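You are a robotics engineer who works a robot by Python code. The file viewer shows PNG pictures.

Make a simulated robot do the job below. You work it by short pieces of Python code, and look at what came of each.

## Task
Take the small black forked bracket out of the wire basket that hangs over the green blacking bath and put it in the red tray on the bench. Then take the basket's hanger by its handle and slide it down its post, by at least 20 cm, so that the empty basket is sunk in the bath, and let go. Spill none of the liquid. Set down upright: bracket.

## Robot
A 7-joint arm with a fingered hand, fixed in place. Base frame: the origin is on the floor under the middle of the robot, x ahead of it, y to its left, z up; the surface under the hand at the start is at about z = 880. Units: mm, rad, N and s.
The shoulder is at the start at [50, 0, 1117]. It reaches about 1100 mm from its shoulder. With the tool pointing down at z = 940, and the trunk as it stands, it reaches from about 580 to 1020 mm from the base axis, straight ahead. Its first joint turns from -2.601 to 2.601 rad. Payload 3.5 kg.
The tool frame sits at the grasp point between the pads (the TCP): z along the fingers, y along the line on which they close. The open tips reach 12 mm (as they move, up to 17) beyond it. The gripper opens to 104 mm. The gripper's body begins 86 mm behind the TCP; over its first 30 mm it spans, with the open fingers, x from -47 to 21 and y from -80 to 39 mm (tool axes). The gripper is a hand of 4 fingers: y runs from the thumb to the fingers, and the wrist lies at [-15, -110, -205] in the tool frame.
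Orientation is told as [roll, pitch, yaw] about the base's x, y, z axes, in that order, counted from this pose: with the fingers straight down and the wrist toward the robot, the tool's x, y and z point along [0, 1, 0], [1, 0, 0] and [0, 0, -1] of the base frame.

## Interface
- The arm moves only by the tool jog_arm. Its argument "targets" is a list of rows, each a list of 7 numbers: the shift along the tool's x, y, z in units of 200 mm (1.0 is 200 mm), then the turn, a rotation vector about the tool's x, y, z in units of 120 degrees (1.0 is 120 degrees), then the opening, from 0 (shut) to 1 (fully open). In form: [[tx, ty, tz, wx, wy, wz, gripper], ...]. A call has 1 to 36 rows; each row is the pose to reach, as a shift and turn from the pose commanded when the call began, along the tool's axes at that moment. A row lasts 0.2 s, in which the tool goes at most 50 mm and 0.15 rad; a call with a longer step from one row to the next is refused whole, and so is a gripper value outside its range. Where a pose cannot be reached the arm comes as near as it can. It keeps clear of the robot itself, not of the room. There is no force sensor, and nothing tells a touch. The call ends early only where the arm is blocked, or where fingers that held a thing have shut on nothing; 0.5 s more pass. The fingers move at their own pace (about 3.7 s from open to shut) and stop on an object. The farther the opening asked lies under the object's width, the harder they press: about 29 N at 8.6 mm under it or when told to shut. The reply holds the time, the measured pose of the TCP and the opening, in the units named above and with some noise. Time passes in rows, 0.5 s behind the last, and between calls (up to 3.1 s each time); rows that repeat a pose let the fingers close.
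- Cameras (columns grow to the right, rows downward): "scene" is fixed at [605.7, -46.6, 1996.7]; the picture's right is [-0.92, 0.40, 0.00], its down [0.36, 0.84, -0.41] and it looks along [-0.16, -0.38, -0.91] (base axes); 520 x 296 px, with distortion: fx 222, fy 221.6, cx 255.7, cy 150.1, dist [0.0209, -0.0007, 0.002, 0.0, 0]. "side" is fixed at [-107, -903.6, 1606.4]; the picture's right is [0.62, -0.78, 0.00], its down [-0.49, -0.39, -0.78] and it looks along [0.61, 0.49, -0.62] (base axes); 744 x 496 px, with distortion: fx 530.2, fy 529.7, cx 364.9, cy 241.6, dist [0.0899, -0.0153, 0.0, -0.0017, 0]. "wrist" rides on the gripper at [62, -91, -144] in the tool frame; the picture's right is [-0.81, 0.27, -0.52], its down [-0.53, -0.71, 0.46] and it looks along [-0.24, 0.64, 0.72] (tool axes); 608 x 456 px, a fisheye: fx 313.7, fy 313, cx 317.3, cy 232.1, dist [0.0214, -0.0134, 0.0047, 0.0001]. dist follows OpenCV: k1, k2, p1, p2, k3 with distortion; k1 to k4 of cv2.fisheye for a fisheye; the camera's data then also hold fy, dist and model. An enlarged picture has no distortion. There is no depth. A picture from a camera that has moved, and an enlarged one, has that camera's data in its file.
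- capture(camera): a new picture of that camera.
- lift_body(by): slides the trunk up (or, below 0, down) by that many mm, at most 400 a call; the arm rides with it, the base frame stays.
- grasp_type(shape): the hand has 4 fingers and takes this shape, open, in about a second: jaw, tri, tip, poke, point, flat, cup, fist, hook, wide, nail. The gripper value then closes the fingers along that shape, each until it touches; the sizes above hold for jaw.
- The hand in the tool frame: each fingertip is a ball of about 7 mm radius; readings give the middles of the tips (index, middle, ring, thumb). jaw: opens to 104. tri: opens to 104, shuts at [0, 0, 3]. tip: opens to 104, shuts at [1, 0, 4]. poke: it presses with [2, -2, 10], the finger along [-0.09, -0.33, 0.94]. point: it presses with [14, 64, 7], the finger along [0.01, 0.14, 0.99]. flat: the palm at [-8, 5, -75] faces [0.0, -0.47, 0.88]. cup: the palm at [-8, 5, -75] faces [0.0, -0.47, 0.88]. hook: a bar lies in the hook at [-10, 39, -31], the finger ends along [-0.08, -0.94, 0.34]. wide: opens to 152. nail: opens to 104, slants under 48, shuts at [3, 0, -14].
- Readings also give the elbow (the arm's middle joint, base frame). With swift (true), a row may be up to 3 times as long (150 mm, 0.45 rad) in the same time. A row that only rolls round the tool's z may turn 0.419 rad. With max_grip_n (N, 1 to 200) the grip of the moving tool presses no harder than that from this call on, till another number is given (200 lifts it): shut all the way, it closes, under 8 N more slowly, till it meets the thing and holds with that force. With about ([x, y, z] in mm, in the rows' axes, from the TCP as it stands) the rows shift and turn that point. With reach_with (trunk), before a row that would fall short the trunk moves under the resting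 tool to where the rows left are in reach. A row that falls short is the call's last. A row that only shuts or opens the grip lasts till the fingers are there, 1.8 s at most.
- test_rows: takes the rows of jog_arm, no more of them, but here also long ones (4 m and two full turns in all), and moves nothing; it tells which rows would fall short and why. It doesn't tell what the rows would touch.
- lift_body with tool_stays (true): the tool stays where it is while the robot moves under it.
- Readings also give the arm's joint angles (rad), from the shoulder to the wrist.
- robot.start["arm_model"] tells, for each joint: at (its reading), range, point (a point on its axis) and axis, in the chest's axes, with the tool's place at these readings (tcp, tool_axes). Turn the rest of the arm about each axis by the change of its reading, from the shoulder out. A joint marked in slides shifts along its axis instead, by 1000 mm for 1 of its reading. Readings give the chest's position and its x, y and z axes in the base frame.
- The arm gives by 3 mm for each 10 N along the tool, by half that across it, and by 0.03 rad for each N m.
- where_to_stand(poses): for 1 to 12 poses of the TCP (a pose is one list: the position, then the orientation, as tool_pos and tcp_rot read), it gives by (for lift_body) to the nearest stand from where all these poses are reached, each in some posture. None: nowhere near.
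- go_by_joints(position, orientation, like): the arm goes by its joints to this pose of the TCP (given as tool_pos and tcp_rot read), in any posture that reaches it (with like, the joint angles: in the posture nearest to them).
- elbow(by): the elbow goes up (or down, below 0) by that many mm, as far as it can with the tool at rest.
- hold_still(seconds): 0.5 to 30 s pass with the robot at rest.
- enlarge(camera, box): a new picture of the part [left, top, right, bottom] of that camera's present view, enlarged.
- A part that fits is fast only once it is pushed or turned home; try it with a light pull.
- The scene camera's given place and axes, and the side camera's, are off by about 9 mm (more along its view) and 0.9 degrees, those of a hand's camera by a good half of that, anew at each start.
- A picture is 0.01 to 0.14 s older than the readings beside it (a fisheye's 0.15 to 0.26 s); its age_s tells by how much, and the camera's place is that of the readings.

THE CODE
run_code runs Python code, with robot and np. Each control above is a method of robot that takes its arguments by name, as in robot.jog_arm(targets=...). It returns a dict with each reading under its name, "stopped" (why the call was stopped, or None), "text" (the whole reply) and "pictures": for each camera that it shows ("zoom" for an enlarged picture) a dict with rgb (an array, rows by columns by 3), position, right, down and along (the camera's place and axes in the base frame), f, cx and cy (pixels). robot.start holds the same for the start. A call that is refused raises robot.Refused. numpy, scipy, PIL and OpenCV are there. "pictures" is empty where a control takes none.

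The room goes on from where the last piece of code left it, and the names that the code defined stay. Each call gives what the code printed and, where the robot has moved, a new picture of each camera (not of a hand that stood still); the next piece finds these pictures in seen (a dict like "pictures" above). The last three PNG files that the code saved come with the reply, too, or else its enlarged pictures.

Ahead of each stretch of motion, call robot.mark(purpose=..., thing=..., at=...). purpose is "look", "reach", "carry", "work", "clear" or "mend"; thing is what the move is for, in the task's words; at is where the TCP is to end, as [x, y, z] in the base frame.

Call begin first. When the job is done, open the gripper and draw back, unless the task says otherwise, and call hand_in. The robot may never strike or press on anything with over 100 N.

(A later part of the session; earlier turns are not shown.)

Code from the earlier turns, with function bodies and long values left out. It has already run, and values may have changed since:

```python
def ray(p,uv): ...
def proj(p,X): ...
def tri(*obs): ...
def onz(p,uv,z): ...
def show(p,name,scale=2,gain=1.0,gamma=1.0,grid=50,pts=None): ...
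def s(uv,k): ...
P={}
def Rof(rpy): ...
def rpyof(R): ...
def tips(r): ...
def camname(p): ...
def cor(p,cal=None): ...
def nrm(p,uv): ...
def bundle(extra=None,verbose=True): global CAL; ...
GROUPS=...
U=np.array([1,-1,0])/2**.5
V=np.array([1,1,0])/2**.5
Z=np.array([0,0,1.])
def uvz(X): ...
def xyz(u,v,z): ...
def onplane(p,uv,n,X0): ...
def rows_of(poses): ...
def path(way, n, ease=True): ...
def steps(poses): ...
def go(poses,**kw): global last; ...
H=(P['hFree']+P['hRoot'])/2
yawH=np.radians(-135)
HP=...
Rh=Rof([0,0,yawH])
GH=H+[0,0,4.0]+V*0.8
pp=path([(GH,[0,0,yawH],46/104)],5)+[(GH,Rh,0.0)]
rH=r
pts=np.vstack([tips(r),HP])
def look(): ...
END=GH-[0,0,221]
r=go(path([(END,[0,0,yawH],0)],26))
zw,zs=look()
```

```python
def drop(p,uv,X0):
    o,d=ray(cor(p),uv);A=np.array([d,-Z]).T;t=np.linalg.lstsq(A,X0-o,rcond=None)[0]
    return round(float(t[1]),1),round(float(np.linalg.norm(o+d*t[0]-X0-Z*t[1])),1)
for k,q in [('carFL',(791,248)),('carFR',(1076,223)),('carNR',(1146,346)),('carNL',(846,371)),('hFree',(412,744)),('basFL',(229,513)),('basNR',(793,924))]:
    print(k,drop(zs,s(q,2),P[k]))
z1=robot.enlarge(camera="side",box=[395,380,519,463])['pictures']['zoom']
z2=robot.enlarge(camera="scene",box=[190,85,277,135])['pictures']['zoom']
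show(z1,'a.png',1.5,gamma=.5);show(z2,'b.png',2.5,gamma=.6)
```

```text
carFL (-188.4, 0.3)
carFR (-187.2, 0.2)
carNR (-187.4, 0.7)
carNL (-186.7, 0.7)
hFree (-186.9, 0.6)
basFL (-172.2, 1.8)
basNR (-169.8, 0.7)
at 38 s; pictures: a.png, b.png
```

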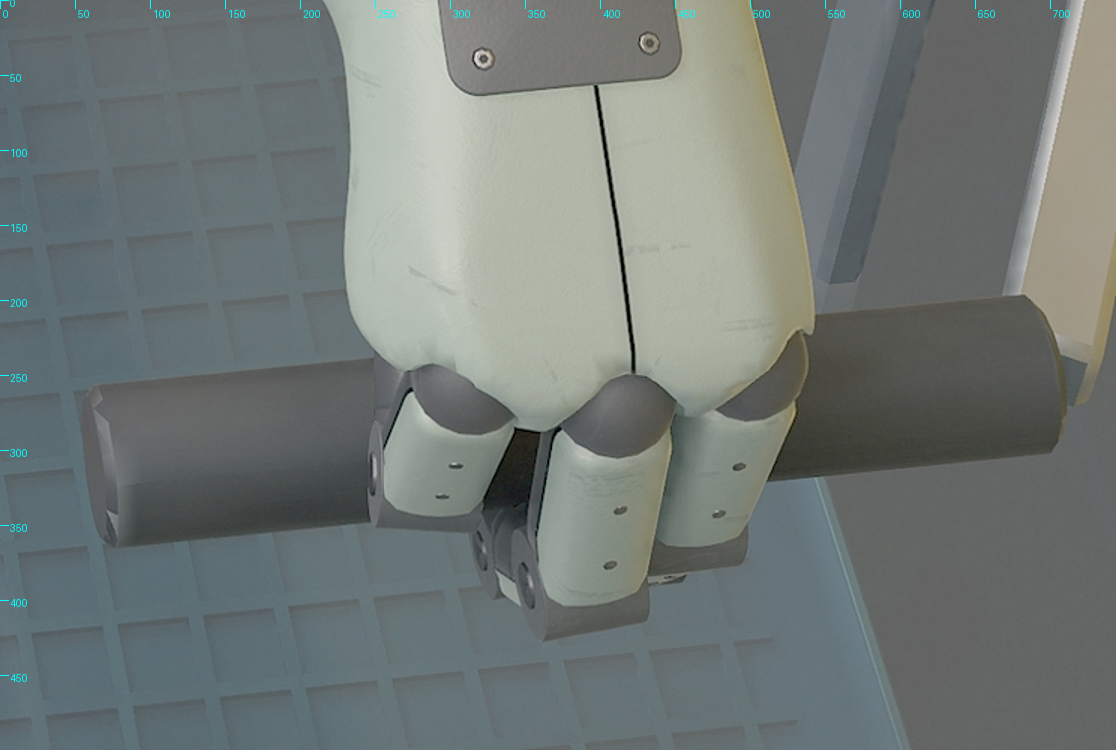

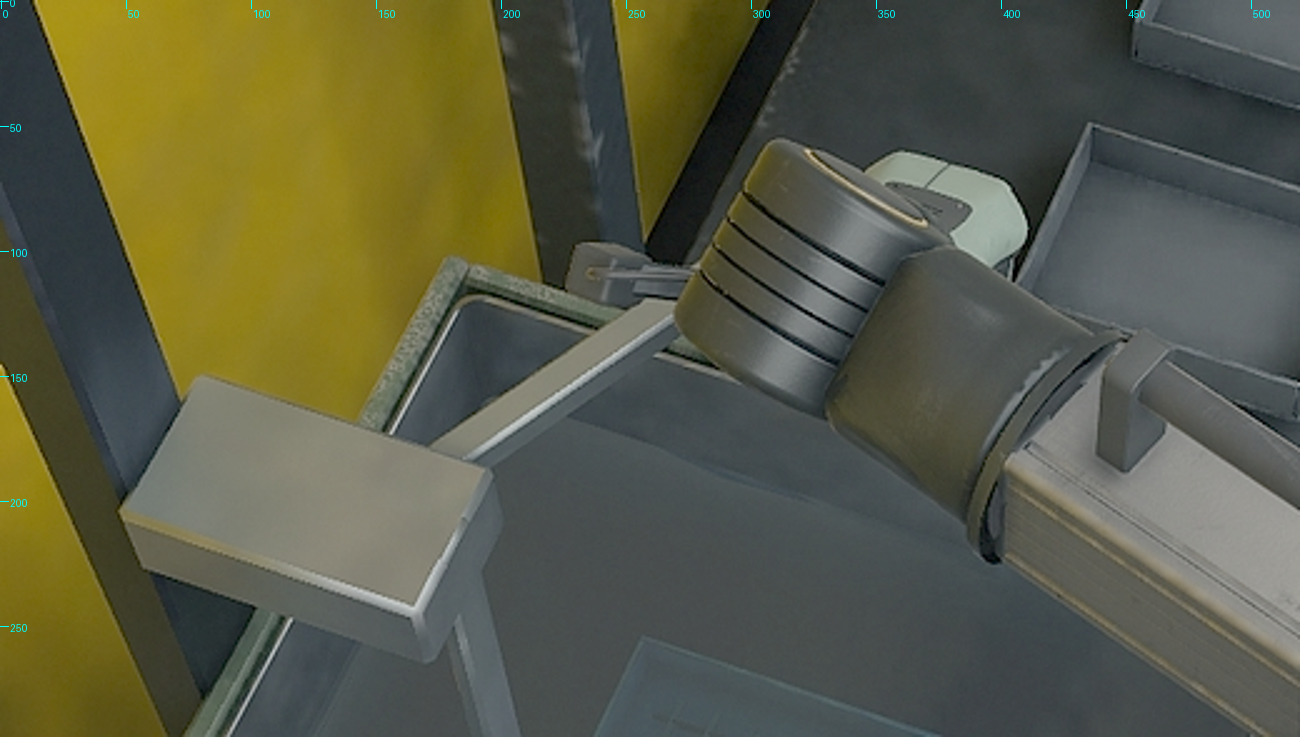

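```python
END=GH-[0,0,249]
robot.mark(purpose="work",thing="handle of the basket's hanger",at=[float(x) for x in END])
r=go(path([(END,[0,0,yawH],0)],7))
zs=robot.enlarge(camera="side",box=[310,250,670,496])['pictures']['zoom']
z2=robot.enlarge(camera="scene",box=[190,85,277,135])['pictures']['zoom']
pts=np.vstack([HP]+[P[k] for k in GROUPS[1]])-[0,0,215]
show(cor(zs),'a.png',2,gamma=.6,pts=pts);show(cor(z2),'b.png',2.5,gamma=.6,pts=pts)
```

```text
clock: 39.3
tool_pos: [308.7, -745.5, 882.0]
tcp_rot: [-0.01, -0.006, -2.348]
gripper_width: 5.7
shape: tri
fingertips: [[5.1, 5.2, 1.2], [-10.7, -4.0, -3.6], [-25.2, -3.9, -65.5], [0.6, -3.6, 0.4]]
joint angles: [1.107, 1.529, 0.182, 0.154, -0.632, -1.349, 1.323]
elbow: [334.6, -567.6, 1092.6]
joints allow a turn about the tool's z of: [1.222, -3.316]
trunk travel left (down, up): [-602.0, 108.0]
chest position: [-1.1, 1.0, 1116.1]
chest axes: [[1.0, 0.0001, 0.0006], [-0.0001, 1.0, -0.0005], [-0.0006, 0.0005, 1.0]]
stopped None err [0.778 0.481 6.165]
at 39 s; pictures: scene, wrist, side, a.png, b.png
```

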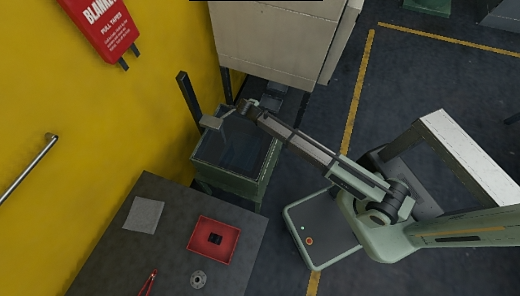

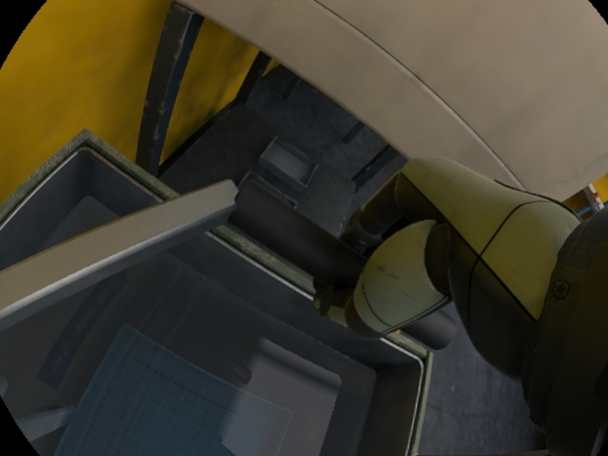

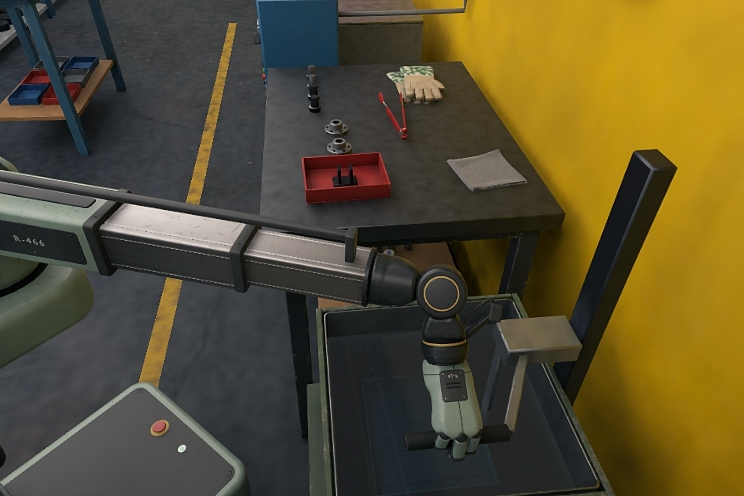

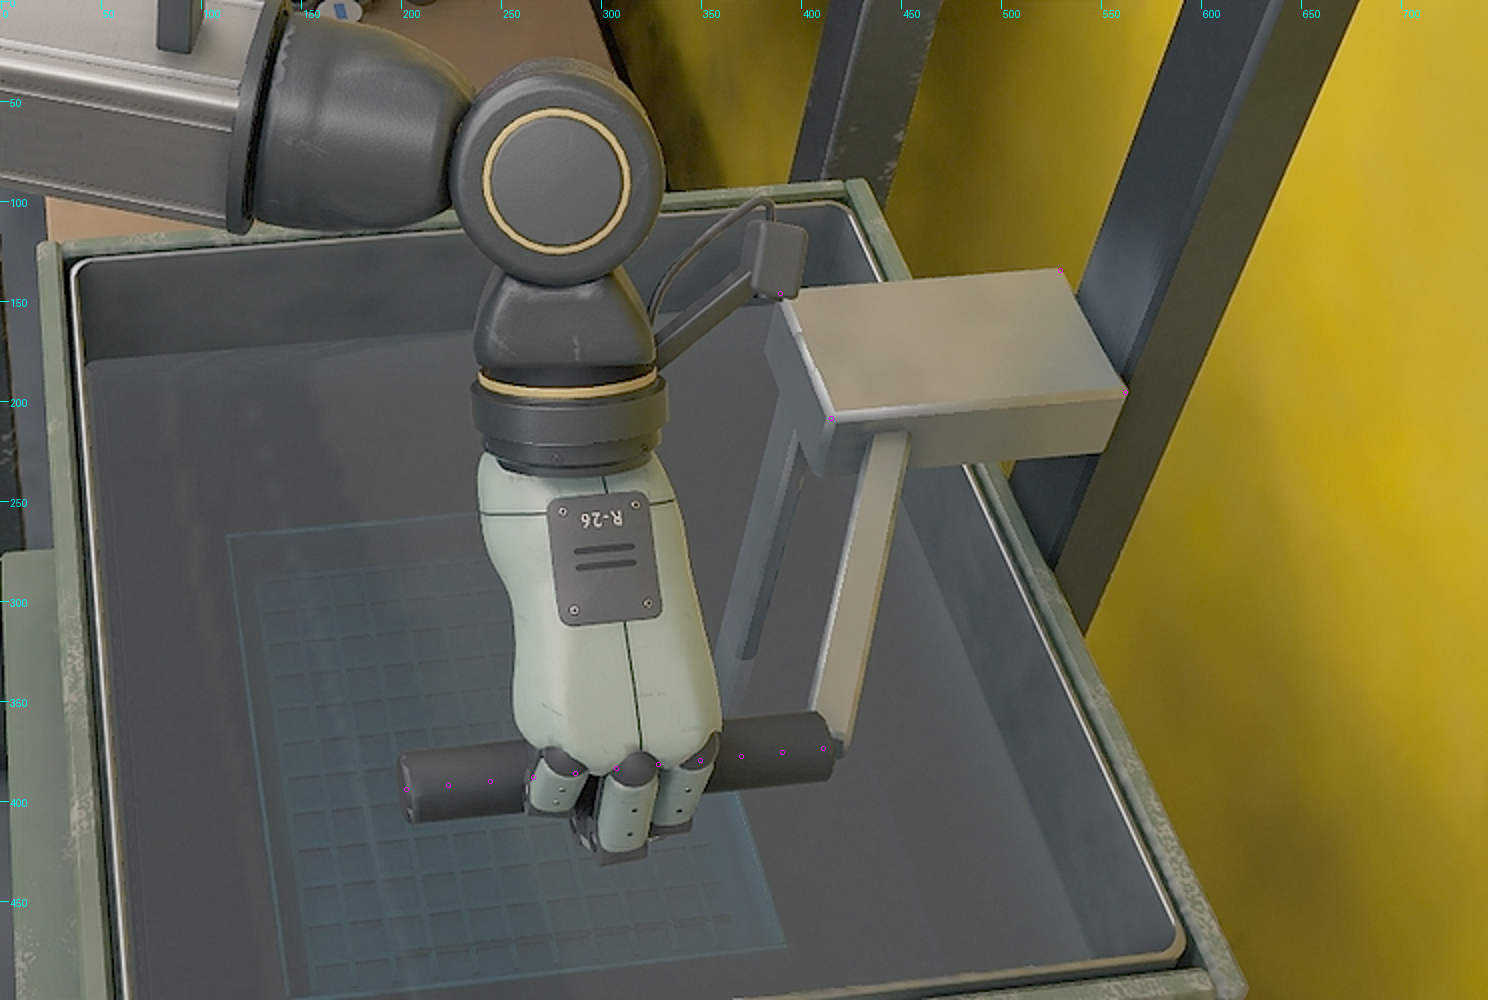

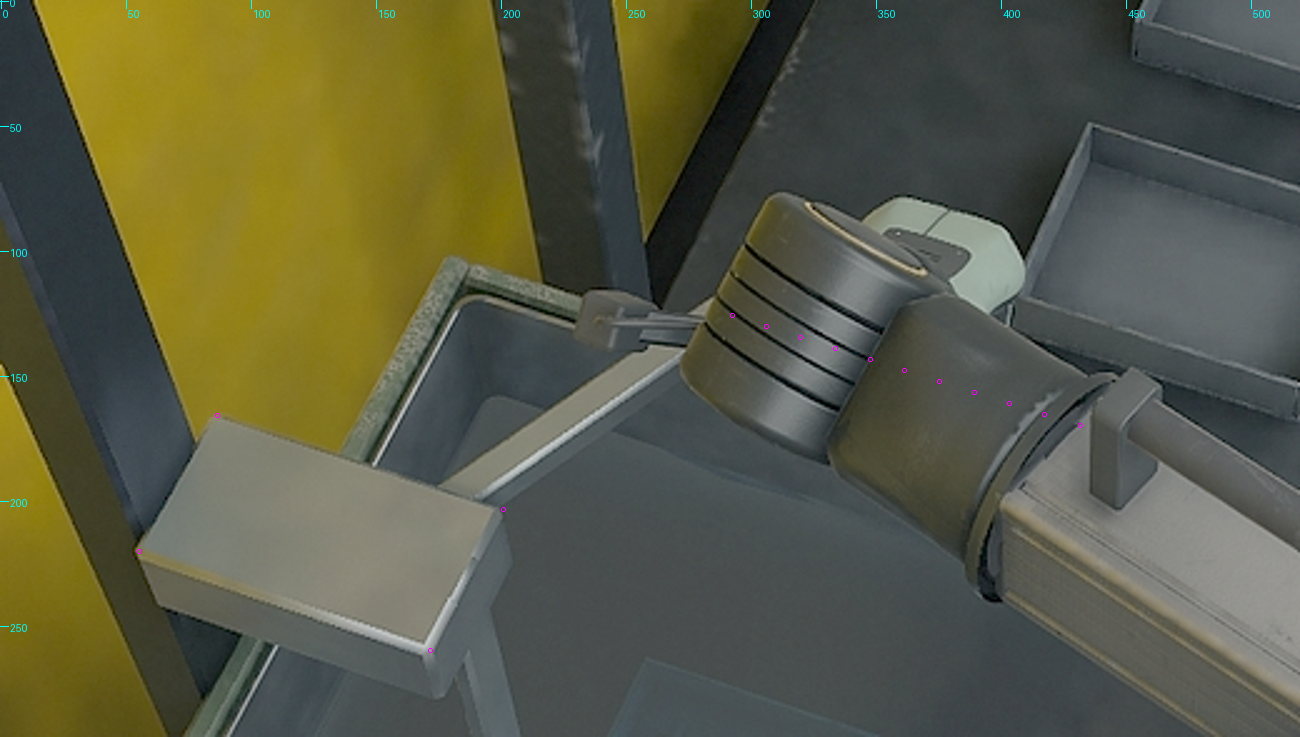

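```python
OUT=END+[0,0,190]-U*50+V*25
robot.mark(purpose="clear",thing="handle of the basket's hanger",at=[float(x) for x in OUT])
E2=END+[0,0,6]
r=go([(E2,Rh,0.0),(E2,Rh,.68)])
ft=np.array(r['fingertips'])
if min(ft[0,1],ft[1,1],-ft[3,1])>27:
    r=go(path([(E2+[0,0,35],[0,0,yawH],.8),(E2+[0,0,75],[0,0,yawH],.95),(OUT,[0,0,yawH],1.0)],9))
zs=robot.enlarge(camera="side",box=[310,250,670,496])['pictures']['zoom']
z2=robot.enlarge(camera="scene",box=[120,70,340,290])['pictures']['zoom']
zt=robot.enlarge(camera="scene",box=[170,212,257,262])['pictures']['zoom']
show(cor(zs),'a.png',2,gamma=.6,pts=pts);show(cor(z2),'b.png',2.5,gamma=.6);show(zt,'c.png',2,gamma=.7)
```

```text
clock: 41.3
tool_pos: [306.6, -744.7, 886.1]
tcp_rot: [-0.005, -0.004, -2.356]
gripper_width: 69.4
shape: tri
fingertips: [[9.0, 42.8, 3.8], [-9.4, 42.5, 3.4], [-24.6, -7.0, -55.0], [-0.1, -42.2, 2.9]]
joint angles: [1.108, 1.536, 0.182, 0.152, -0.628, -1.353, 1.328]
elbow: [334.0, -567.3, 1097.2]
joints allow a turn about the tool's z of: [1.222, -3.316]
trunk travel left (down, up): [-602.0, 108.0]
chest position: [-1.4, 0.6, 1116.2]
chest axes: [[1.0, 0.0001, 0.0008], [-0.0001, 1.0, -0.0001], [-0.0008, 0.0001, 1.0]]
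stopped None err [-1.322  1.281  4.265]
clock: 43.5
tool_pos: [289.5, -692.0, 1063.7]
tcp_rot: [0.001, 0.001, -2.356]
gripper_width: 102.5
shape: tri
fingertips: [[8.9, 56.0, 4.5], [-9.9, 58.9, 4.1], [-25.6, -6.3, -54.5], [-0.5, -59.3, 2.6]]
joint angles: [1.098, 1.794, 0.161, 0.133, -0.609, -1.566, 1.187]
elbow: [313.5, -519.4, 1249.0]
joints allow a turn about the tool's z of: [0.698, -2.269]
trunk travel left (down, up): [-602.0, 108.0]
chest position: [-0.2, -0.9, 1115.6]
chest axes: [[1.0, 0.0, 0.0007], [0.0, 1.0, 0.0005], [-0.0007, -0.0005, 1.0]]
stopped None err [-0.744  0.948 -2.135]
at 44 s; pictures: scene, wrist, side, a.png, b.png, c.png
```

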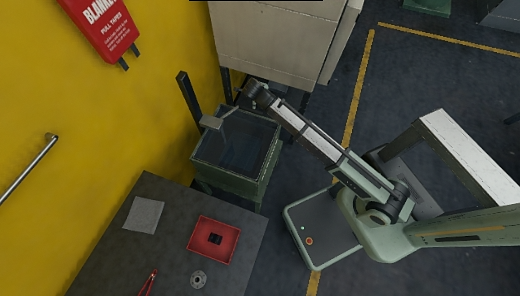

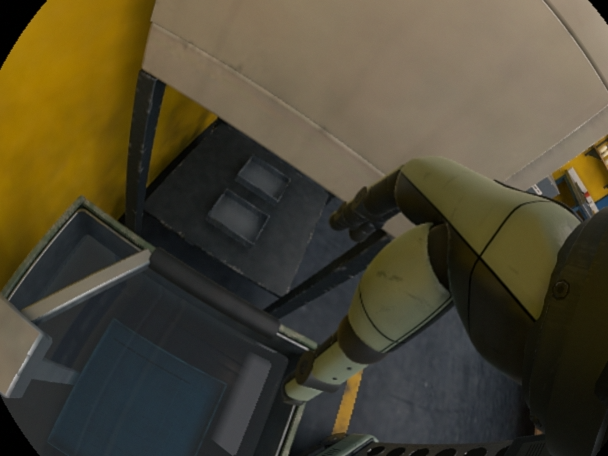

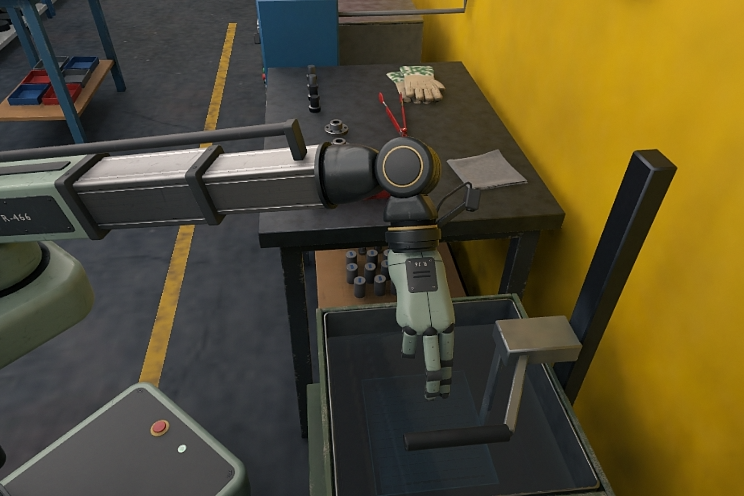

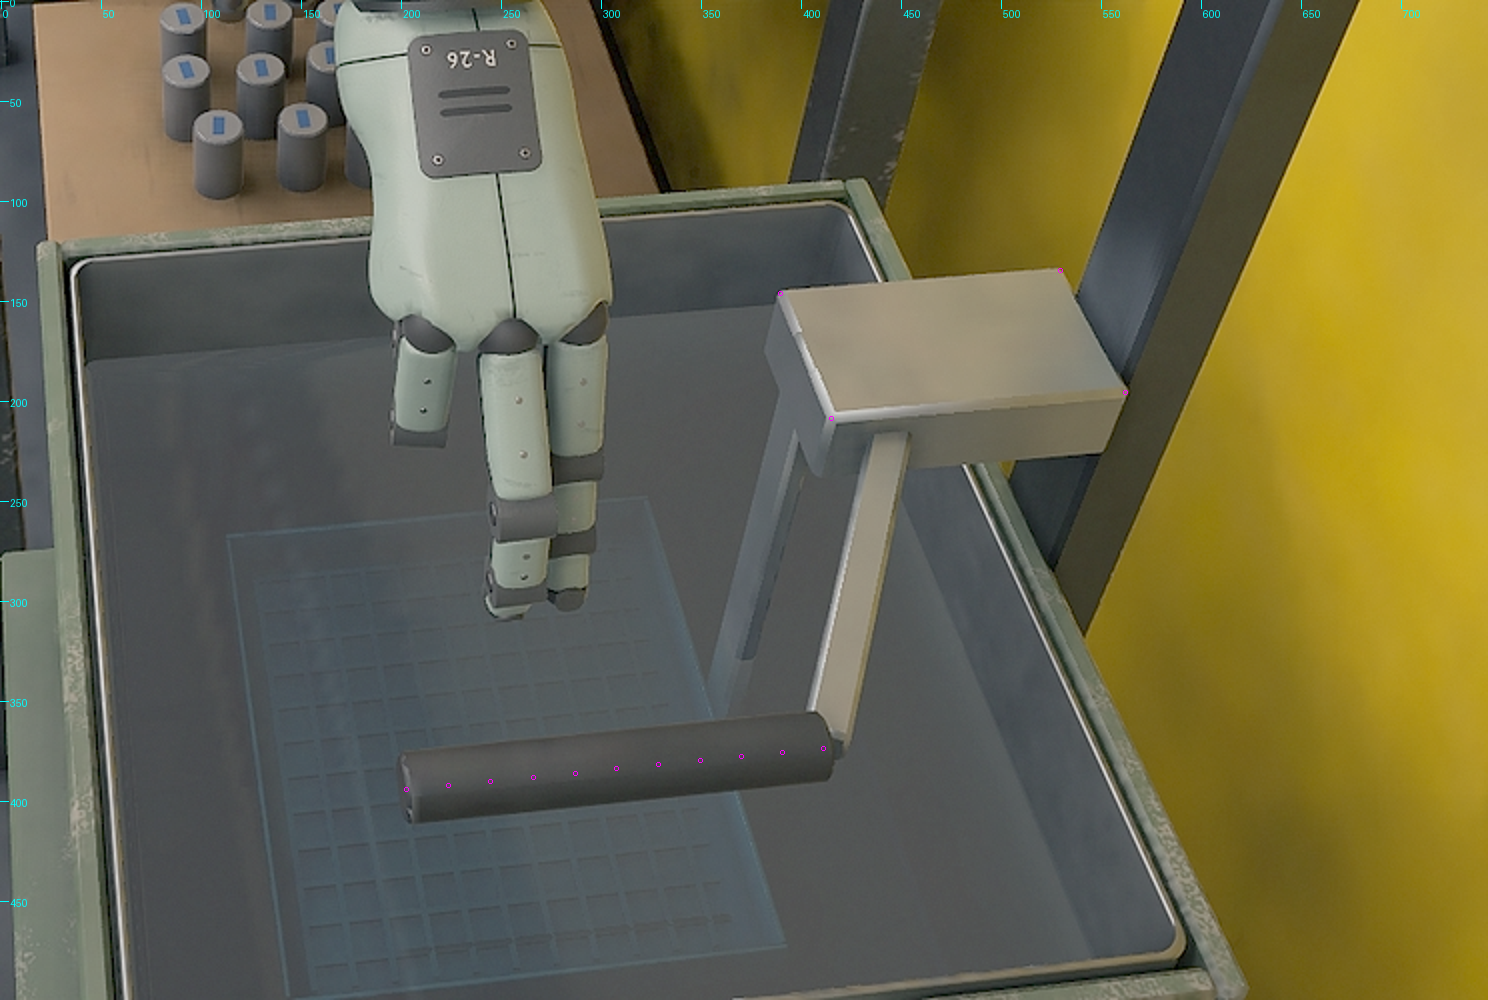

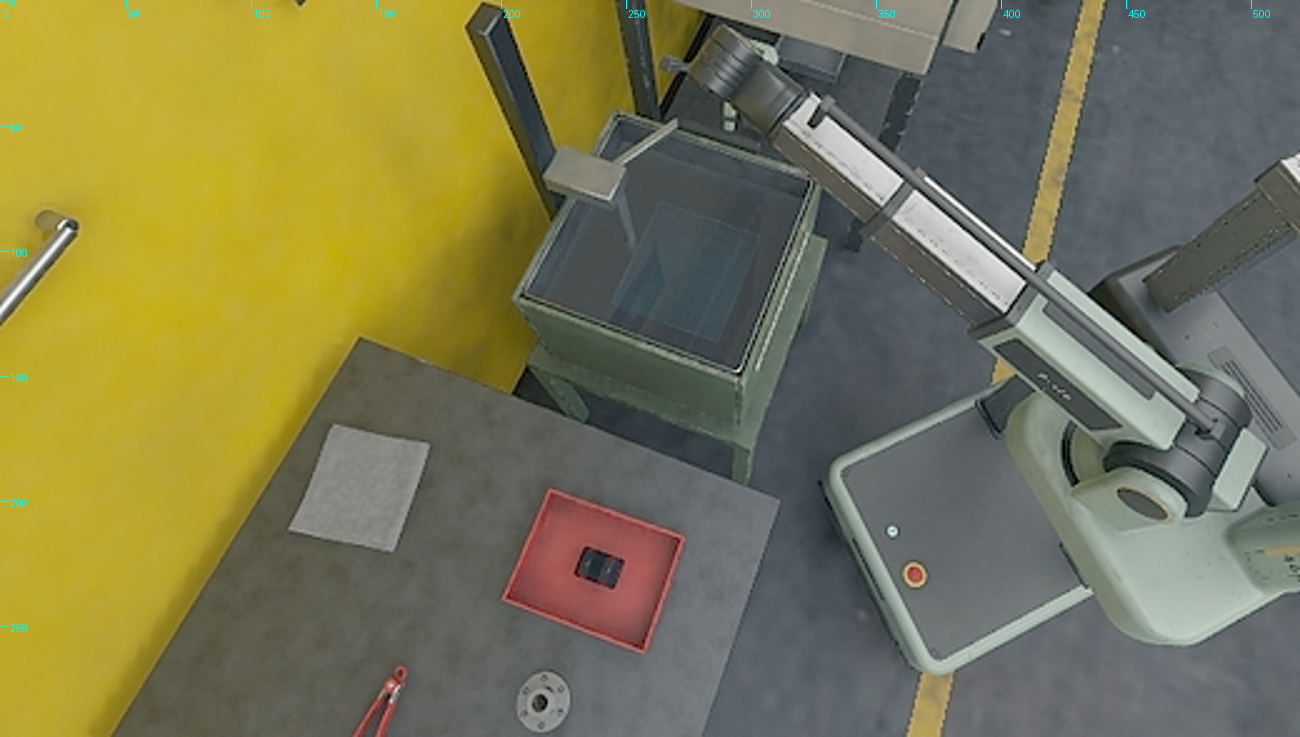

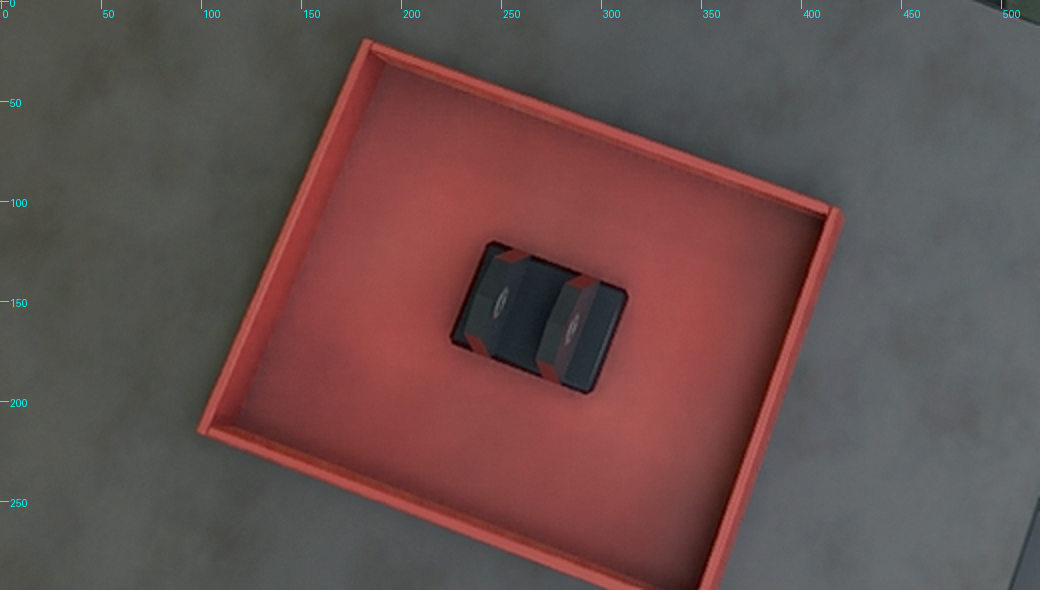

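Request:
hand_in()

```text
Handed in.
```

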